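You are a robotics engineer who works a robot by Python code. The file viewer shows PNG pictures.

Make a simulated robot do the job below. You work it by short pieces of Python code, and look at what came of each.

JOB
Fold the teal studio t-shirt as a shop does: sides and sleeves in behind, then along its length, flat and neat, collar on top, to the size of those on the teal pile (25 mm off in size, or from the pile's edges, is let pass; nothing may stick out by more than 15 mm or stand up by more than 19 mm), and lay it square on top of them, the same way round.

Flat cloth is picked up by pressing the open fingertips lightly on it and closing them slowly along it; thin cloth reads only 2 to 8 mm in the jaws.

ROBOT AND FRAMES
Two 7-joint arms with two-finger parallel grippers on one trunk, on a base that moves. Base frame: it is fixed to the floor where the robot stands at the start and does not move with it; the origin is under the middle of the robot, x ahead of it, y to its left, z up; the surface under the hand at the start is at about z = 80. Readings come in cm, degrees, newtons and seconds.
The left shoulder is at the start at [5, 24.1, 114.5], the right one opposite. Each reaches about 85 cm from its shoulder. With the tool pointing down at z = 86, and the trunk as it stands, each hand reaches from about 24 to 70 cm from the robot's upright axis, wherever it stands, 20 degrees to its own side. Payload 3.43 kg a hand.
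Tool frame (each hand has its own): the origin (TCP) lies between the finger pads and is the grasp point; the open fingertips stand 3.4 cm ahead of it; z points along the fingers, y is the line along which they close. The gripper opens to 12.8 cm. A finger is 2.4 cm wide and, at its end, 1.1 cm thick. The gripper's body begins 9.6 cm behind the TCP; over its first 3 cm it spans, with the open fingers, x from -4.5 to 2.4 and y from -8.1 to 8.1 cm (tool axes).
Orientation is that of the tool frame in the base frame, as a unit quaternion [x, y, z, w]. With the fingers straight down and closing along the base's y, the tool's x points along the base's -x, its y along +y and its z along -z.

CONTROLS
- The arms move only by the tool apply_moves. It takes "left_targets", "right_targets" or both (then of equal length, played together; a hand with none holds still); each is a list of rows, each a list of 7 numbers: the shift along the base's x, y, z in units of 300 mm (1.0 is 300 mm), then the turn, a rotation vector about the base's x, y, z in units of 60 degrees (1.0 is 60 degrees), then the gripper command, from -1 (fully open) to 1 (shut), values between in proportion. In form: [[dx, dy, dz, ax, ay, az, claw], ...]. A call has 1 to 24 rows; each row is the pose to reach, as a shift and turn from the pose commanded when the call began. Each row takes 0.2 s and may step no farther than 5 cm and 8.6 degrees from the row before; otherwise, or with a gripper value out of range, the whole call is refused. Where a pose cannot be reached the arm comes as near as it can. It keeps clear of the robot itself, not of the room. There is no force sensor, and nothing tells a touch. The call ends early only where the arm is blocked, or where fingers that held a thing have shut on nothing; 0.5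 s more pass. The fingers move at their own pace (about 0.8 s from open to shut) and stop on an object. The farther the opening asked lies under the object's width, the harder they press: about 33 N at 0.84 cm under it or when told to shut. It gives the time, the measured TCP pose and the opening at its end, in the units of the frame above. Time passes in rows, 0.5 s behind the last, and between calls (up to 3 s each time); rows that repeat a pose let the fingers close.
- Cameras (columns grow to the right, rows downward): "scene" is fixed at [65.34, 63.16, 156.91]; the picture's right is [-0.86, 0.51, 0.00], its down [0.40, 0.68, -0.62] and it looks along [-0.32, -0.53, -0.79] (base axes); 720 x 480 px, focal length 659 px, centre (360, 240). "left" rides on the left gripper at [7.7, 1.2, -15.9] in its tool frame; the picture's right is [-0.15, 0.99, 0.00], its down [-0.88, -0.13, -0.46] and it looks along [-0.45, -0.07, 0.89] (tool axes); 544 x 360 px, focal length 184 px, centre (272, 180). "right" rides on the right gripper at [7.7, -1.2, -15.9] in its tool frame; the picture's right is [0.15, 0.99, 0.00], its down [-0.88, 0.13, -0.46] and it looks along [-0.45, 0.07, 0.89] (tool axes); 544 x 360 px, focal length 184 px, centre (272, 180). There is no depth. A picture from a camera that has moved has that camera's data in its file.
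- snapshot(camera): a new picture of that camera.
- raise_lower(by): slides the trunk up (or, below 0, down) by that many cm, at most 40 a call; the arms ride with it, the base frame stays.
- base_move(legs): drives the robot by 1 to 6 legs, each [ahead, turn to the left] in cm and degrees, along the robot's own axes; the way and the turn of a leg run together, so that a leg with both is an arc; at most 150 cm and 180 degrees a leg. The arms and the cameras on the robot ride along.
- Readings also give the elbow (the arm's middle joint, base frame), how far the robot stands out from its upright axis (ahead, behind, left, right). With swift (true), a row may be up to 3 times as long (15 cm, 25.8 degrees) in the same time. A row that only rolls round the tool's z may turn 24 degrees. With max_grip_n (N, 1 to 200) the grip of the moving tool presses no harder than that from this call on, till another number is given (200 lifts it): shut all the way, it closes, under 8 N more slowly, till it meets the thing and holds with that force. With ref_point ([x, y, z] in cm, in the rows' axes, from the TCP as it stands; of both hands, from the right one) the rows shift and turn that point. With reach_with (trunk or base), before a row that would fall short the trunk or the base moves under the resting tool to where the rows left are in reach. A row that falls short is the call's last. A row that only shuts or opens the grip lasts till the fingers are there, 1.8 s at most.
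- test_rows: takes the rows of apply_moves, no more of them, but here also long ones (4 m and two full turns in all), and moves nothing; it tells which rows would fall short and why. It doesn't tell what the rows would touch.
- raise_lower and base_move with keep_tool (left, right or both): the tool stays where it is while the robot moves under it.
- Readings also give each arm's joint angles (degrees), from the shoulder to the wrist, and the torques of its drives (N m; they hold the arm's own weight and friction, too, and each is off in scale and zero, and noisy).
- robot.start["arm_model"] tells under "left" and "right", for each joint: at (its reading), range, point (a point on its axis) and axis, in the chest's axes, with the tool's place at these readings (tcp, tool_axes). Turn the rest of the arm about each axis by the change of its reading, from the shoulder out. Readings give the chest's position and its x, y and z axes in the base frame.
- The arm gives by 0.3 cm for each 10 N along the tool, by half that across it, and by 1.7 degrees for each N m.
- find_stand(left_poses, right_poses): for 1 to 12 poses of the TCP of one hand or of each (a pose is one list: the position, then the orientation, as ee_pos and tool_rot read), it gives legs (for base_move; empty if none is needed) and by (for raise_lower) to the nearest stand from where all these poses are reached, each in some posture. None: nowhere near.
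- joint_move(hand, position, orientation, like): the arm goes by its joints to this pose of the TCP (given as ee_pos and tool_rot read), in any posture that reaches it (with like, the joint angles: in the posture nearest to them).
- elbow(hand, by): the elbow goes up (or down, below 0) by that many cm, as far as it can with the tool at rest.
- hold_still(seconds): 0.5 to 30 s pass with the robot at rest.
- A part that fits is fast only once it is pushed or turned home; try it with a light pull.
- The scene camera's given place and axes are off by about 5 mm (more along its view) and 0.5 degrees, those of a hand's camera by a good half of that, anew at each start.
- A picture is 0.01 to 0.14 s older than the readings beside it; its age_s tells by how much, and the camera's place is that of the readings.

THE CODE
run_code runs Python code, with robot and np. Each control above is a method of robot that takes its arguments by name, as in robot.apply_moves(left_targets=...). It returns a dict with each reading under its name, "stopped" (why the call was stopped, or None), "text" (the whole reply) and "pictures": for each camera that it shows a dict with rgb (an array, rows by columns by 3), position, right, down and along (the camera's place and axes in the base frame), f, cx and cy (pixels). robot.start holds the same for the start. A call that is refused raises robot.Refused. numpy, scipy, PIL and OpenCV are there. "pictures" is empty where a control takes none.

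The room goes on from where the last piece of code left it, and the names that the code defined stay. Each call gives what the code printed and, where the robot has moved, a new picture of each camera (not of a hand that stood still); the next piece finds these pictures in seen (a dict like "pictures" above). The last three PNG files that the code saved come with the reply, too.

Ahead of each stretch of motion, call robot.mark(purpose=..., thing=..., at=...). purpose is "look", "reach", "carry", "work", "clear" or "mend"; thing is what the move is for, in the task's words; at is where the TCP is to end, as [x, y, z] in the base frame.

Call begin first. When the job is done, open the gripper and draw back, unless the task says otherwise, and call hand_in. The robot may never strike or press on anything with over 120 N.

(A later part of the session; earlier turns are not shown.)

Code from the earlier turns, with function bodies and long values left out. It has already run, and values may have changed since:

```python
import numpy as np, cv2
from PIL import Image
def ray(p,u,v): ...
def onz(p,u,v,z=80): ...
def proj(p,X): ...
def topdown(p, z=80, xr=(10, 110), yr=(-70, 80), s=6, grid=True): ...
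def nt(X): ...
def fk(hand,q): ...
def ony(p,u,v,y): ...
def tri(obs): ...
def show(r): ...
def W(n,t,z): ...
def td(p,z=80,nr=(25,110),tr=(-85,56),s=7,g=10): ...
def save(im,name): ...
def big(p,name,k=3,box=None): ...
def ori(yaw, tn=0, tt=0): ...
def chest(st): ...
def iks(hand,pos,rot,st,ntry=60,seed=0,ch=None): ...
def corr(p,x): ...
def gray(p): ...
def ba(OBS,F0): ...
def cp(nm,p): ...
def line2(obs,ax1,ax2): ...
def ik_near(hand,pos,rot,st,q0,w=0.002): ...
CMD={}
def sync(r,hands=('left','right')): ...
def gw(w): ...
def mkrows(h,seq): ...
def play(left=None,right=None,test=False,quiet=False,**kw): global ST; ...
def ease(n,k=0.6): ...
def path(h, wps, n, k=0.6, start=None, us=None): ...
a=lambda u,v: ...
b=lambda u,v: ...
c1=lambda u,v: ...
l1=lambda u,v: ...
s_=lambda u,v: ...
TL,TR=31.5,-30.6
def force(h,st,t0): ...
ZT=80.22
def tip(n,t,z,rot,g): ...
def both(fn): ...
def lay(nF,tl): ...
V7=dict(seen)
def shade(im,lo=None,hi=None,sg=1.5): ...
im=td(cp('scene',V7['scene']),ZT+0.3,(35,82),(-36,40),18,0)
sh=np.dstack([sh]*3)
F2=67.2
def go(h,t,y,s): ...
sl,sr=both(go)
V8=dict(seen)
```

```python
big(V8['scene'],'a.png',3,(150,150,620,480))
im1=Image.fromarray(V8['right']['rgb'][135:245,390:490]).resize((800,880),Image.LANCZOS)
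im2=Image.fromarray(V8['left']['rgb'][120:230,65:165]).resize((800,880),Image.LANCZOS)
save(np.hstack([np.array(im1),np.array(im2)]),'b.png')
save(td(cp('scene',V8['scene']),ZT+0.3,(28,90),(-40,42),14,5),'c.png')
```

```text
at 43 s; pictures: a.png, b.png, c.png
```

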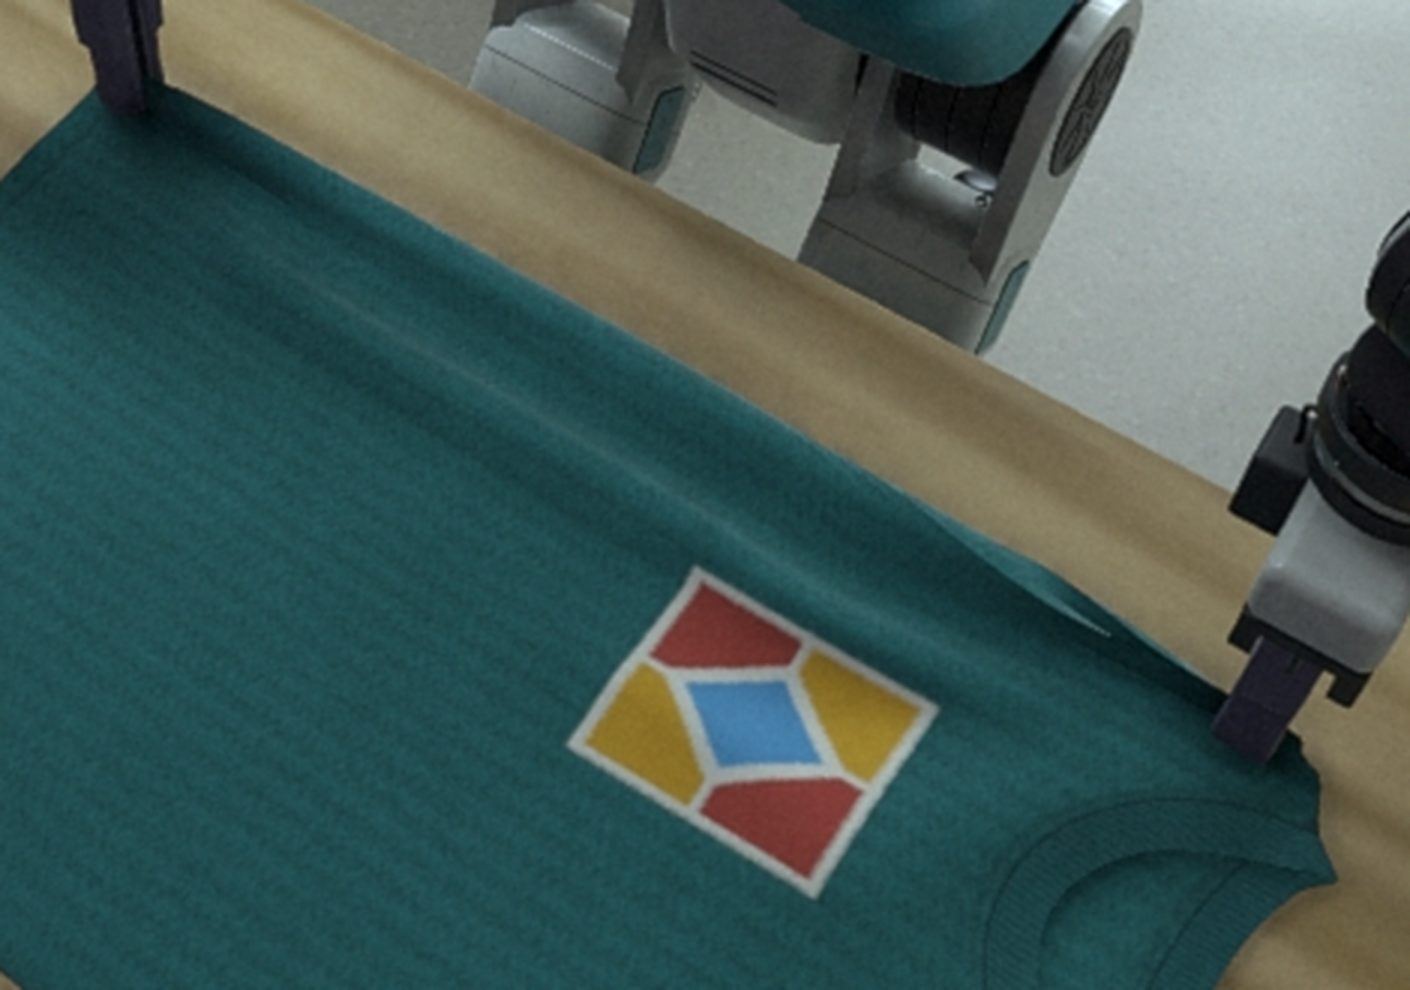

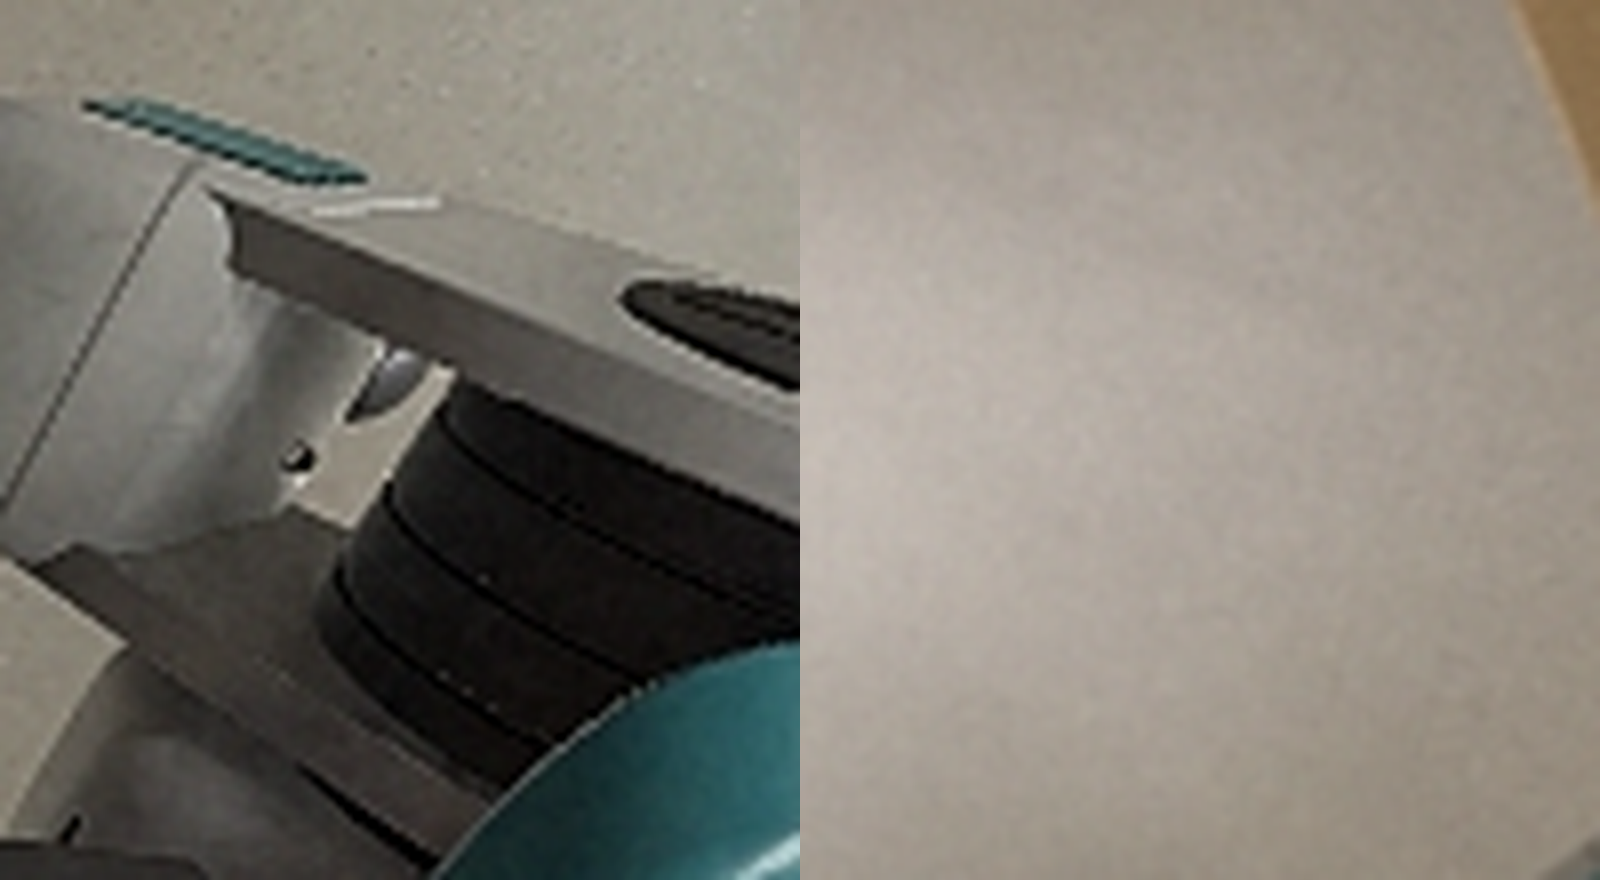

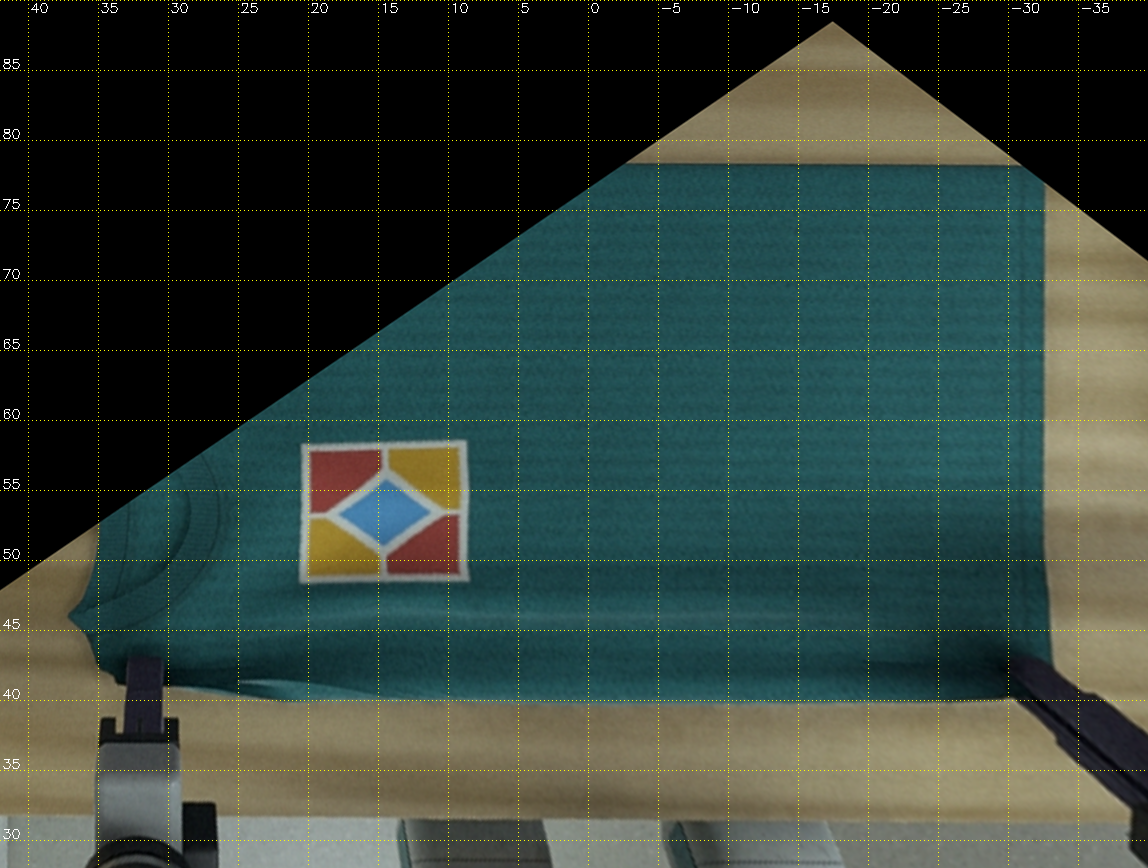

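```python
V8=dict(seen)
big(V8['scene'],'a.png',3,(150,150,620,480))
im1=Image.fromarray(V8['right']['rgb'][135:245,390:490]).resize((800,880),Image.LANCZOS)
im2=Image.fromarray(V8['left']['rgb'][120:230,65:165]).resize((800,880),Image.LANCZOS)
save(np.hstack([np.array(im1),np.array(im2)]),'b.png')
save(td(cp('scene',V8['scene']),ZT+0.3,(28,90),(-40,42),14,5),'c.png')
```

```text
at 43 s; pictures: a.png, b.png, c.png
```

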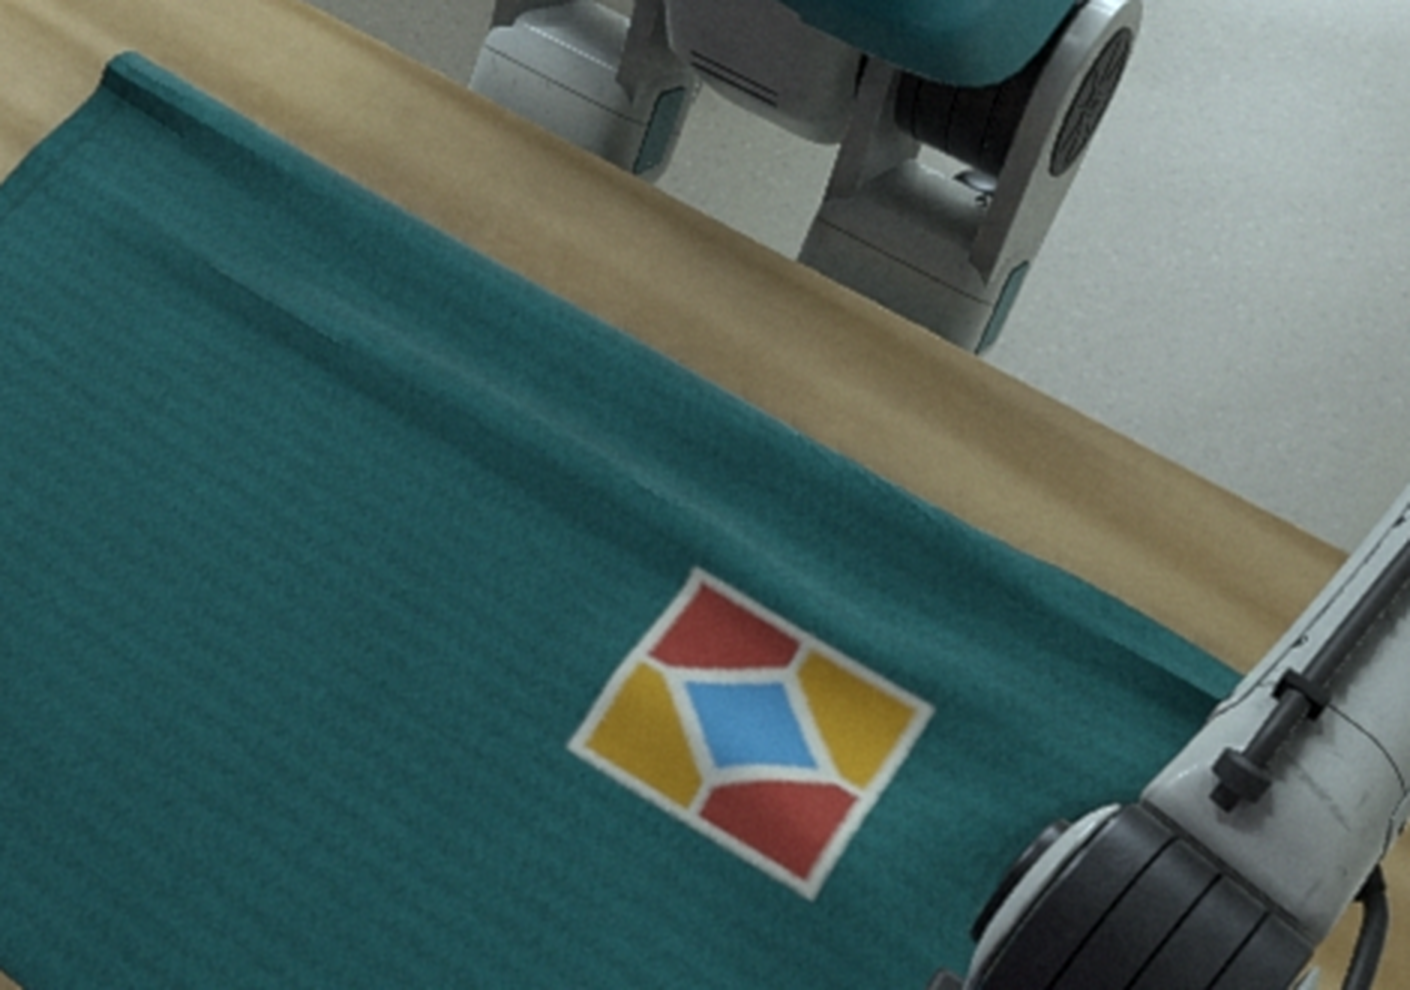

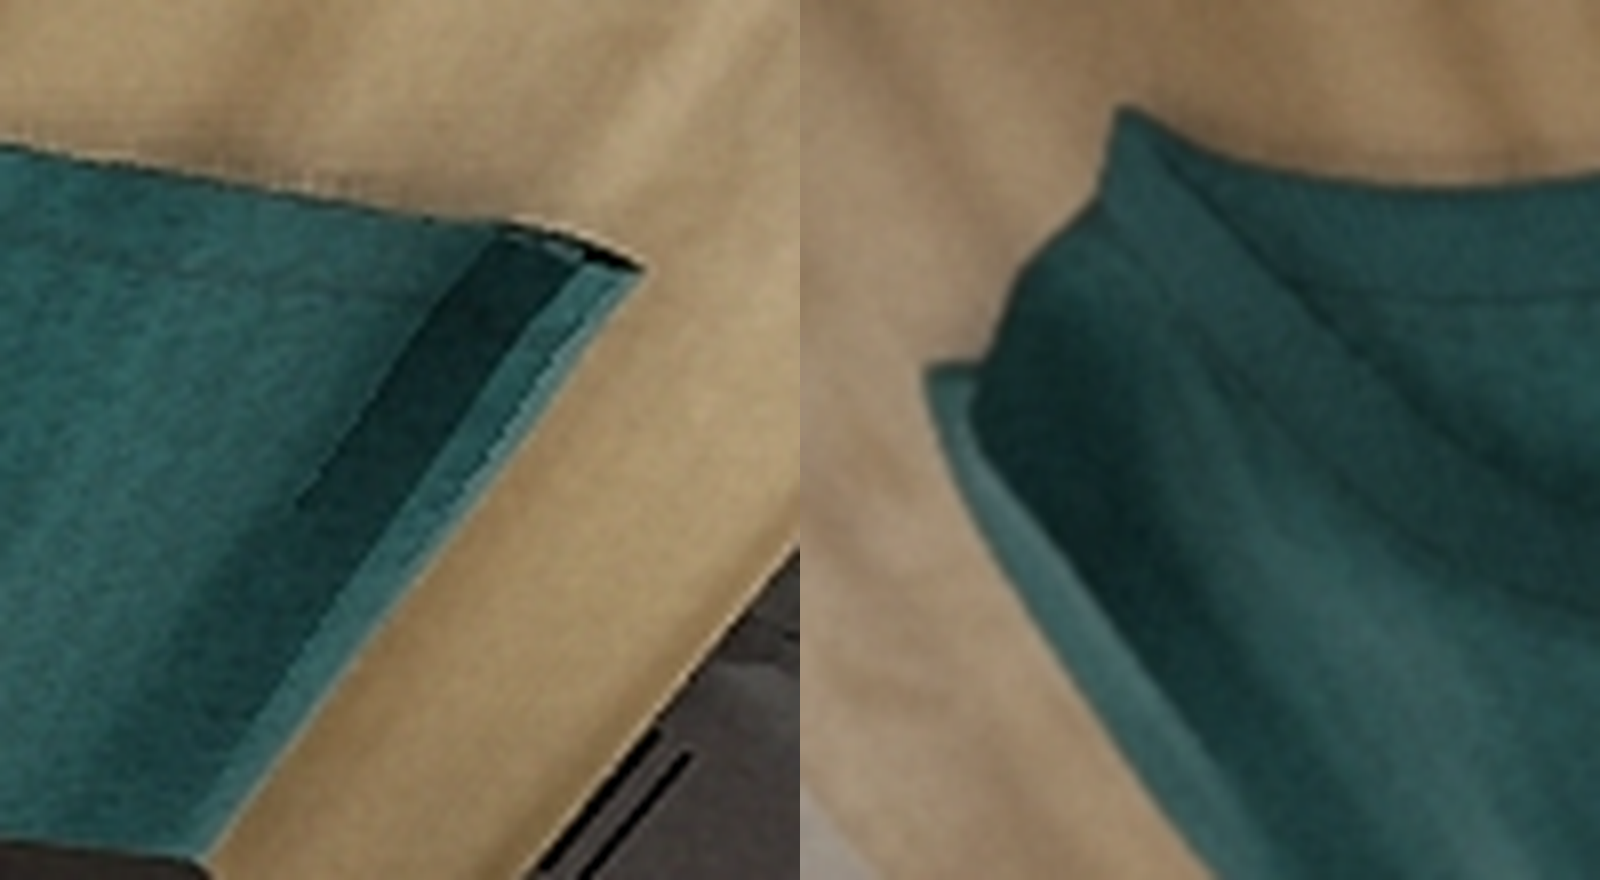

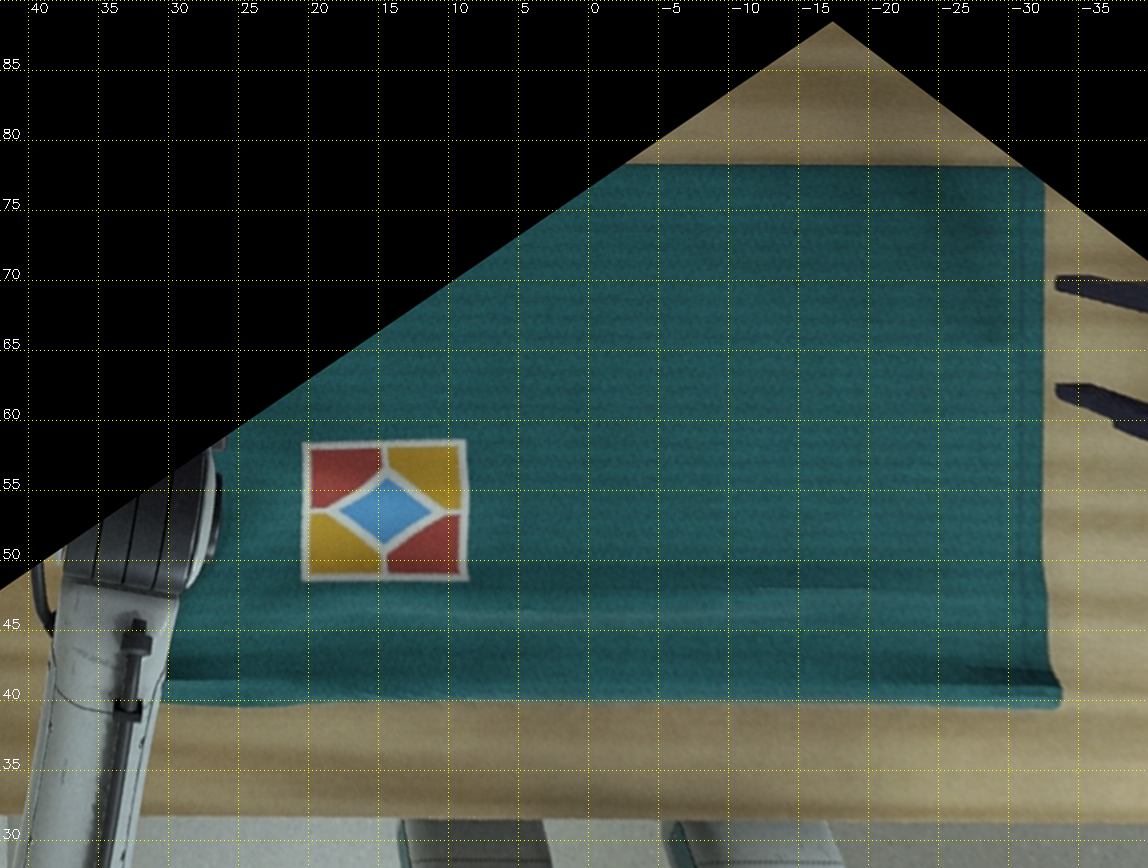

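```python
pr,pl,ps=[cp(k,V8[k]) for k in ('right','left','scene')]
for nm,ob in dict(crest=[(pr,390+645/8-.5,135+268/8-.5),(ps,150+132/3-.5,150+52/3-.5)],crest2=[(pr,390+585/8-.5,135+262/8-.5),(ps,150+108/3-.5,150+66/3-.5)],root=[(pr,390+497/8-.5,135+228/8-.5),(ps,150+100/3-.5,150+92/3-.5)]).items():
    X,e=tri(ob); print(nm,nt(X),np.round(e,1))
big(V8['left'],'a.png',8,(70,100,250,260))
save(np.hstack([td(pl,ZT+0.3,(35,95),(12,42),16,5),td(pr,ZT+0.3,(35,95),(-40,-10),16,5)]),'b.png')
```

```text
crest [ 40.1 -32.4  81.7] [[-0.5 -0. ]
 [ 0.  -0.3]]
crest2 [ 41.8 -32.5  82.1] [[-1.  -0. ]
 [ 0.  -0.6]]
root [ 42.6 -32.5  81. ] [[-2.3 -0. ]
 [ 0.1 -1.5]]
at 43 s; pictures: a.png, b.png
```

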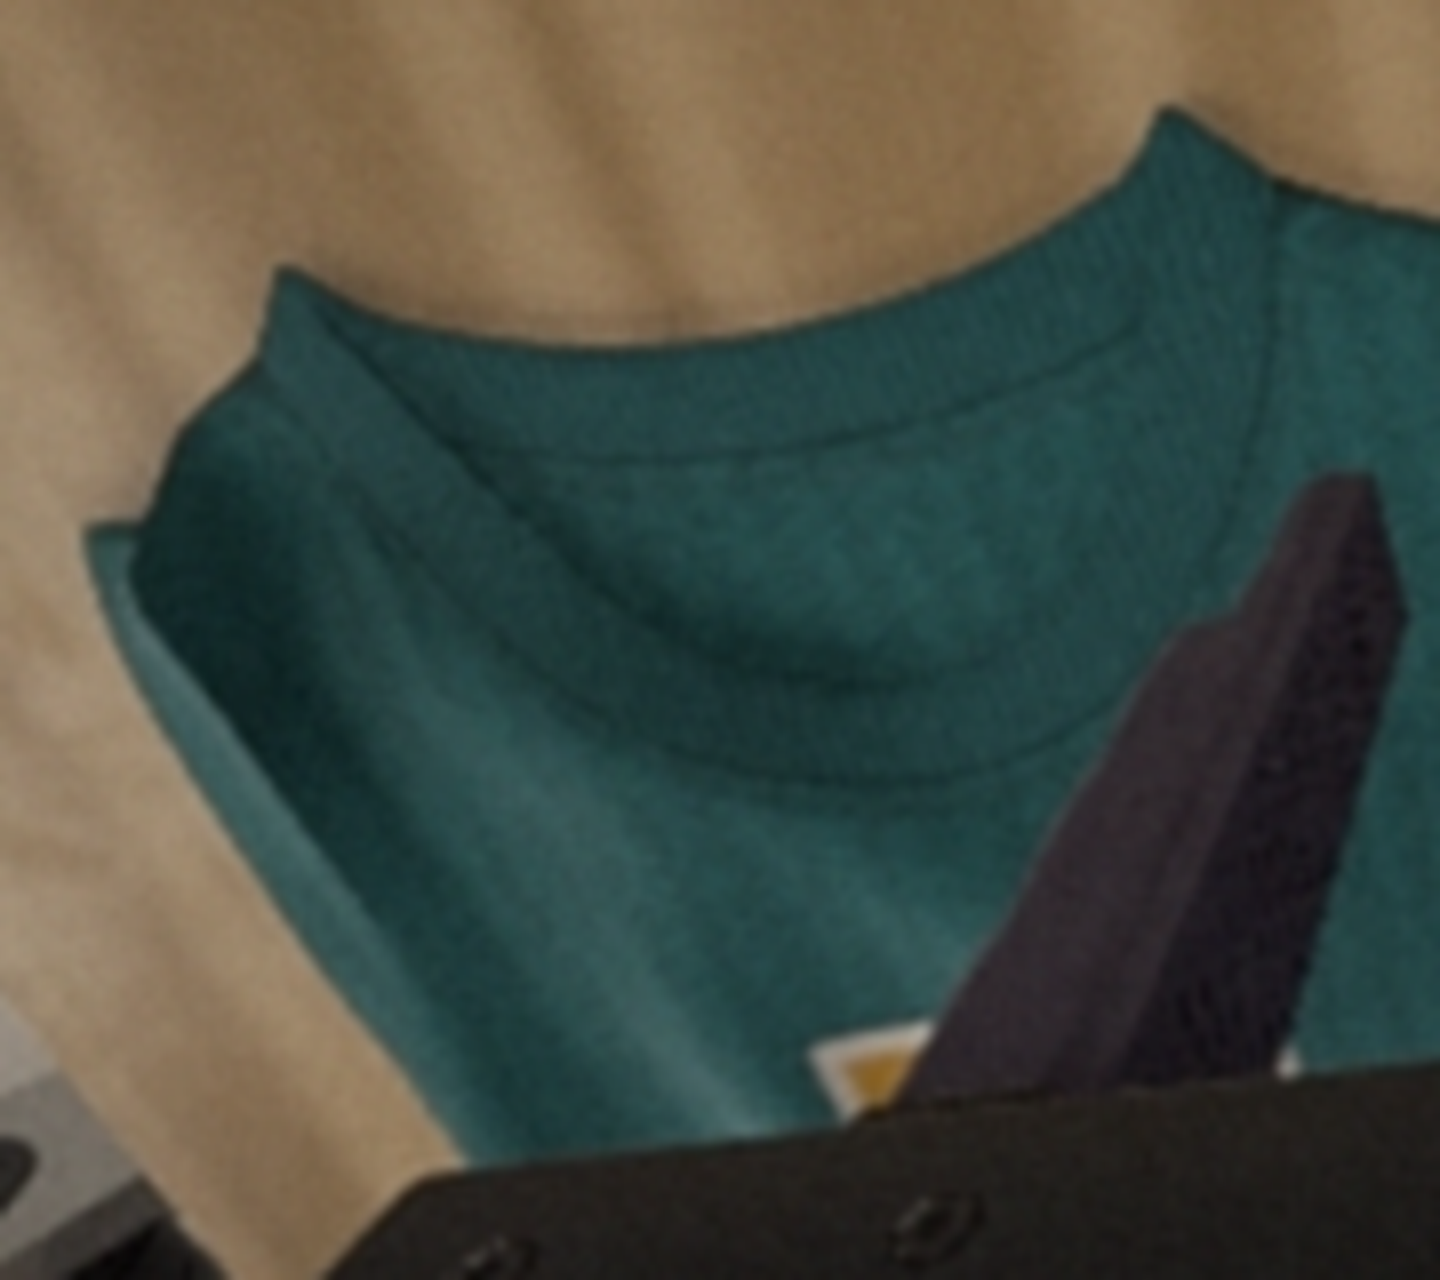

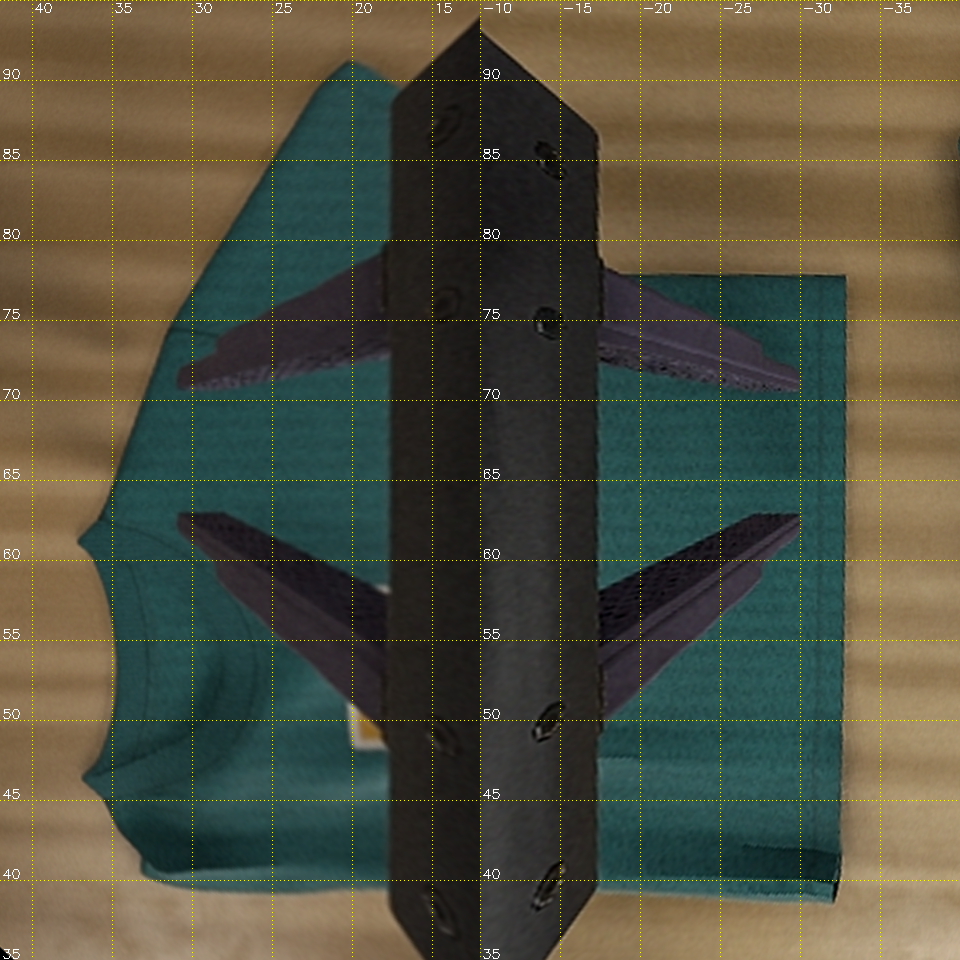

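```python
F2L,F2R=67.4,67.2
robot.mark(purpose='work',thing='teal studio t-shirt: pinch the far fold line',at=W(F2R,TR,83.6).tolist())
def pin(h,n,t,y,zp=83.42):
    s=path(h,[(W(n,t,zp),ori(y),gw(6))],7,k=0.9)
    return s+[(W(n,t,zp),ori(y),gw(w)) for w in [6,5.4,4.8,4.2,3.6,3.0,2.4,1.8,1.2,0,0]]
r=play(pin('left',F2L,TL,-90),pin('right',F2R,TR,90))
```

```text
left err 0.26 0.5
right err 0.27 0.4
stopped None
t 53.5
robot x, y, heading [13.73, -6.14, 24.6]
stands out [64.0, 28.0, 53.0, 43.0]
chest position [13.59, -6.08, 114.53]
left nt [67.4 31.4 83.7] w 0.52 elbow [ 37.5  33.9 109.9] q [77.4, 46.6, -80.4, 54.9, 83.0, -85.0, -81.8]
right nt [ 67.2 -30.6  83.7] w 0.44 elbow [ 43.3 -47.5 114. ] q [90.0, 26.3, -104.6, 66.6, 95.8, -76.4, -50.9]
at 54 s; pictures: scene, right, left
```

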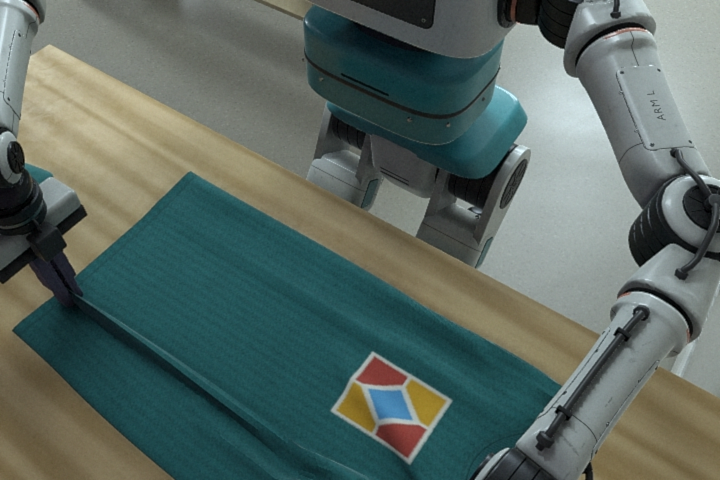

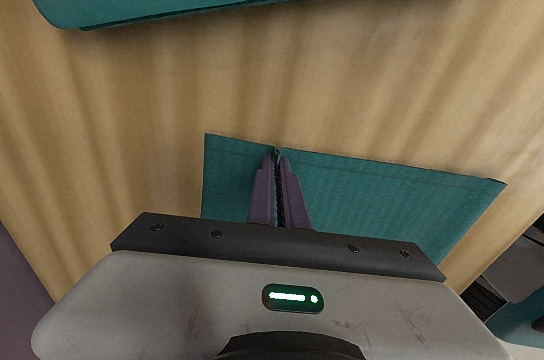

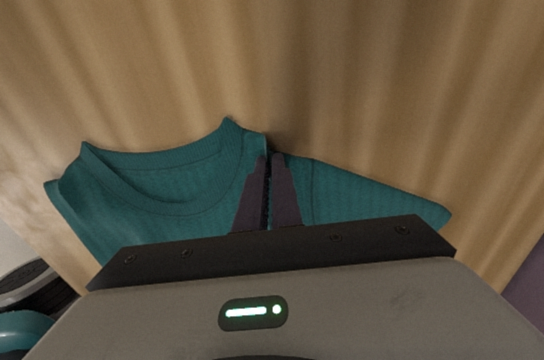

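```python
V9=dict(seen)
pr,pl,ps=[cp(k,V9[k]) for k in ('right','left','scene')]
save(td(ps,ZT+0.3,(28,90),(-40,42),14,5),'a.png')
save(np.hstack([td(pl,ZT+0.3,(35,95),(12,42),16,5),td(pr,ZT+0.3,(35,95),(-40,-10),16,5)]),'b.png')
im1=Image.fromarray(V9['right']['rgb'][150:230,440:520]).resize((640,640),Image.LANCZOS)
im2=Image.fromarray(V9['scene']['rgb'][155:235,150:230]).resize((640,640),Image.LANCZOS)
save(np.hstack([np.array(im1),np.array(im2)]),'c.png')
```

```text
at 54 s; pictures: a.png, b.png, c.png
```

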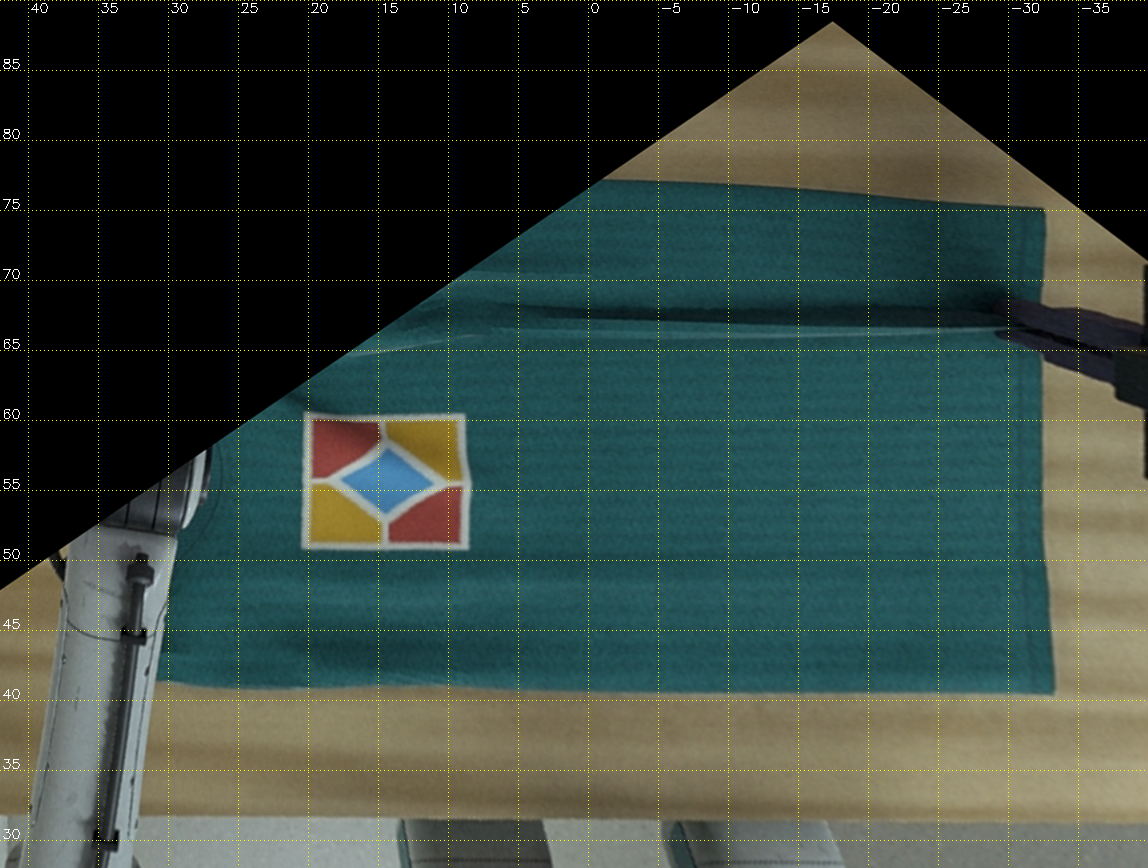

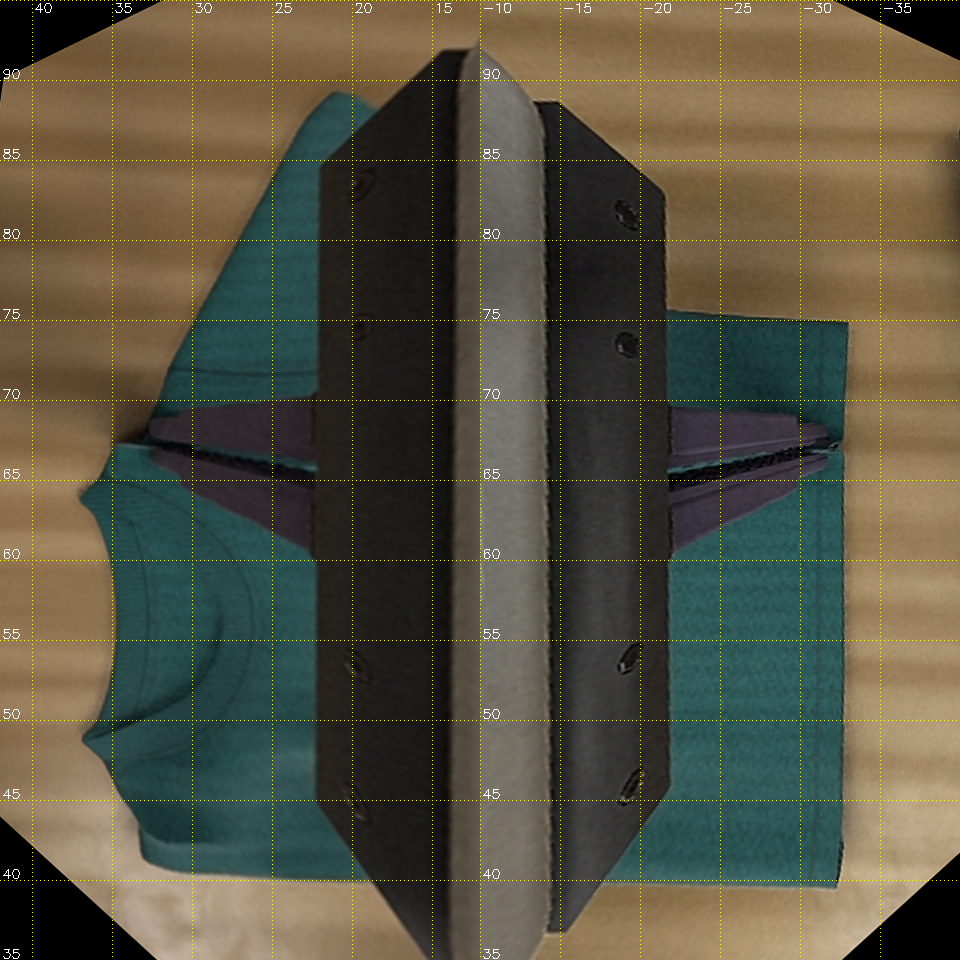

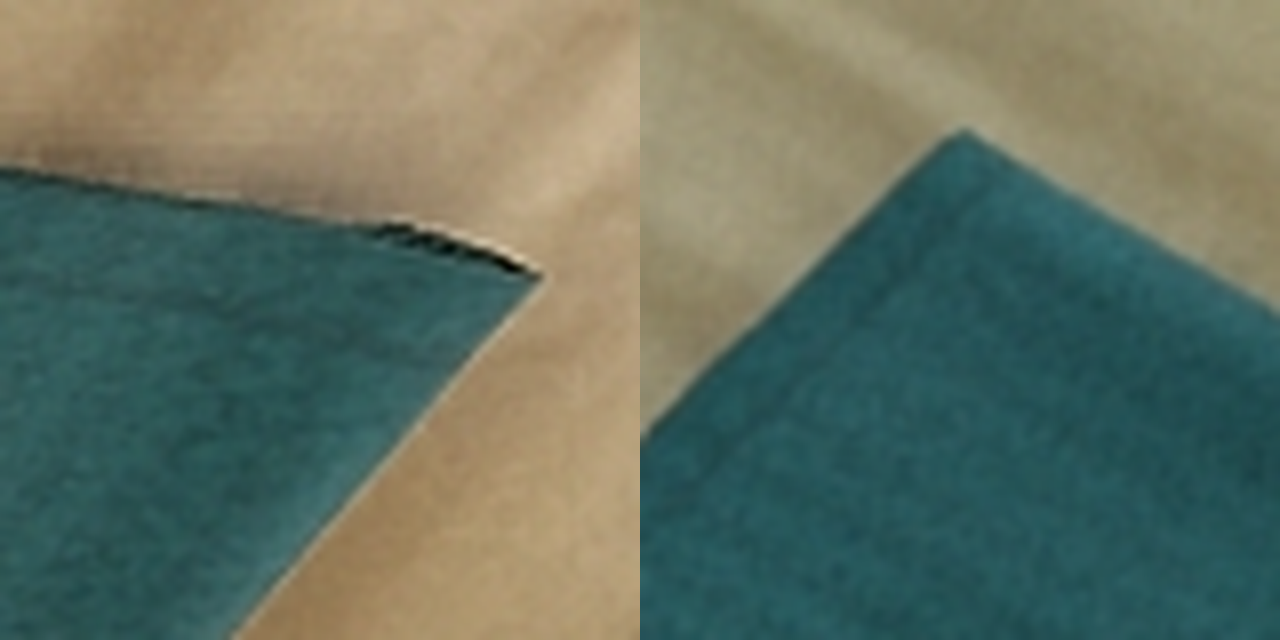

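```python
robot.mark(purpose='work',thing='teal studio t-shirt: fold the far side and sleeve in behind',at=W(43.5,TR,107).tolist())
sl,sr=both(lambda h,t,y,s: path(h,[tip(65.8,t+s*0.15,83.5,ori(y,-2),1),tip(62,t+s*0.25,89.7,ori(y,-8),1),tip(55.6,t+s*0.25,97.1,ori(y,-16),1),tip(47.6,t+s*0.25,102.4,ori(y,-22),1),tip(42,t+s*0.25,104.2,ori(y,-25),1)],20,k=0.85))
if 'every row' in play(sl,sr,test=True): r=play(sl,sr)
```

```text
every row is in reach
left err 0.07 0.4
right err 0.06 0.1
stopped None
t 58.0
robot x, y, heading [13.73, -6.14, 24.6]
stands out [49.0, 28.0, 58.0, 50.0]
chest position [13.66, -6.03, 114.53]
left nt [ 43.4  31.7 107.2] w 0.48 elbow [ 24.5  39.8 126.9] q [149.2, 62.6, -143.0, 92.7, 122.3, -115.1, -68.7]
right nt [ 43.5 -30.9 107.3] w 0.42 elbow [ 36.  -55.2 125.5] q [118.1, 42.9, -100.4, 102.0, 133.8, -107.4, -28.0]
at 58 s; pictures: scene, right, left
```

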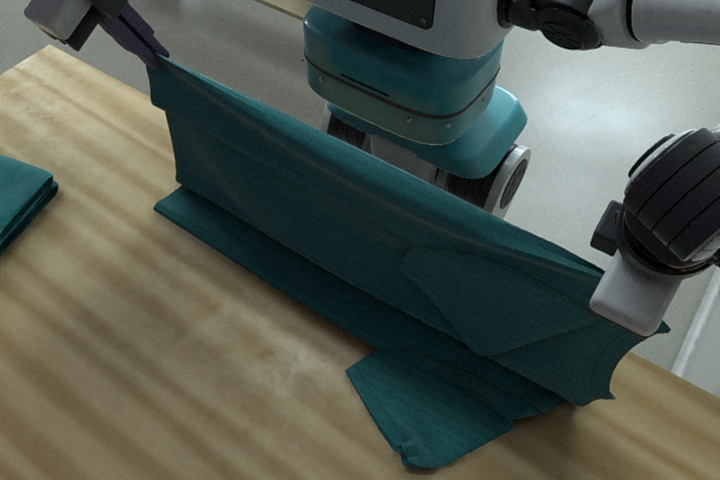

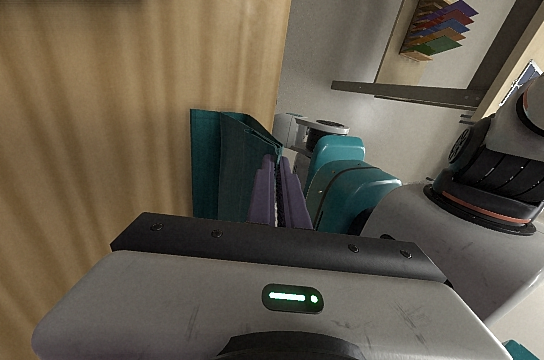

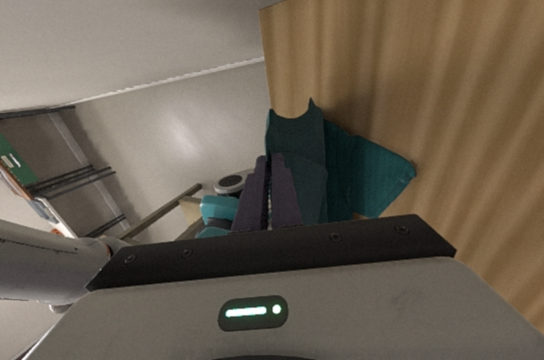

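```python
V10=dict(seen)
pr,pl,ps=[cp(k,V10[k]) for k in ('right','left','scene')]
def bright(im,g=0.6): return (255*(im/255.)**g).astype(np.uint8)
def bigb(p,name,k,box,g=0.6):
    im=bright(p['rgb'][box[1]:box[3],box[0]:box[2]],g); Image.fromarray(im).resize((im.shape[1]*k,im.shape[0]*k),Image.LANCZOS).save(name)
bigb(V10['scene'],'a.png',3,(130,40,680,480))
bigb(V10['scene'],'b.png',7,(330,310,560,480))
save(bright(td(ps,ZT+0.1,(28,75),(-40,42),14,5)),'c.png')
```

```text
at 58 s; pictures: a.png, b.png, c.png
```

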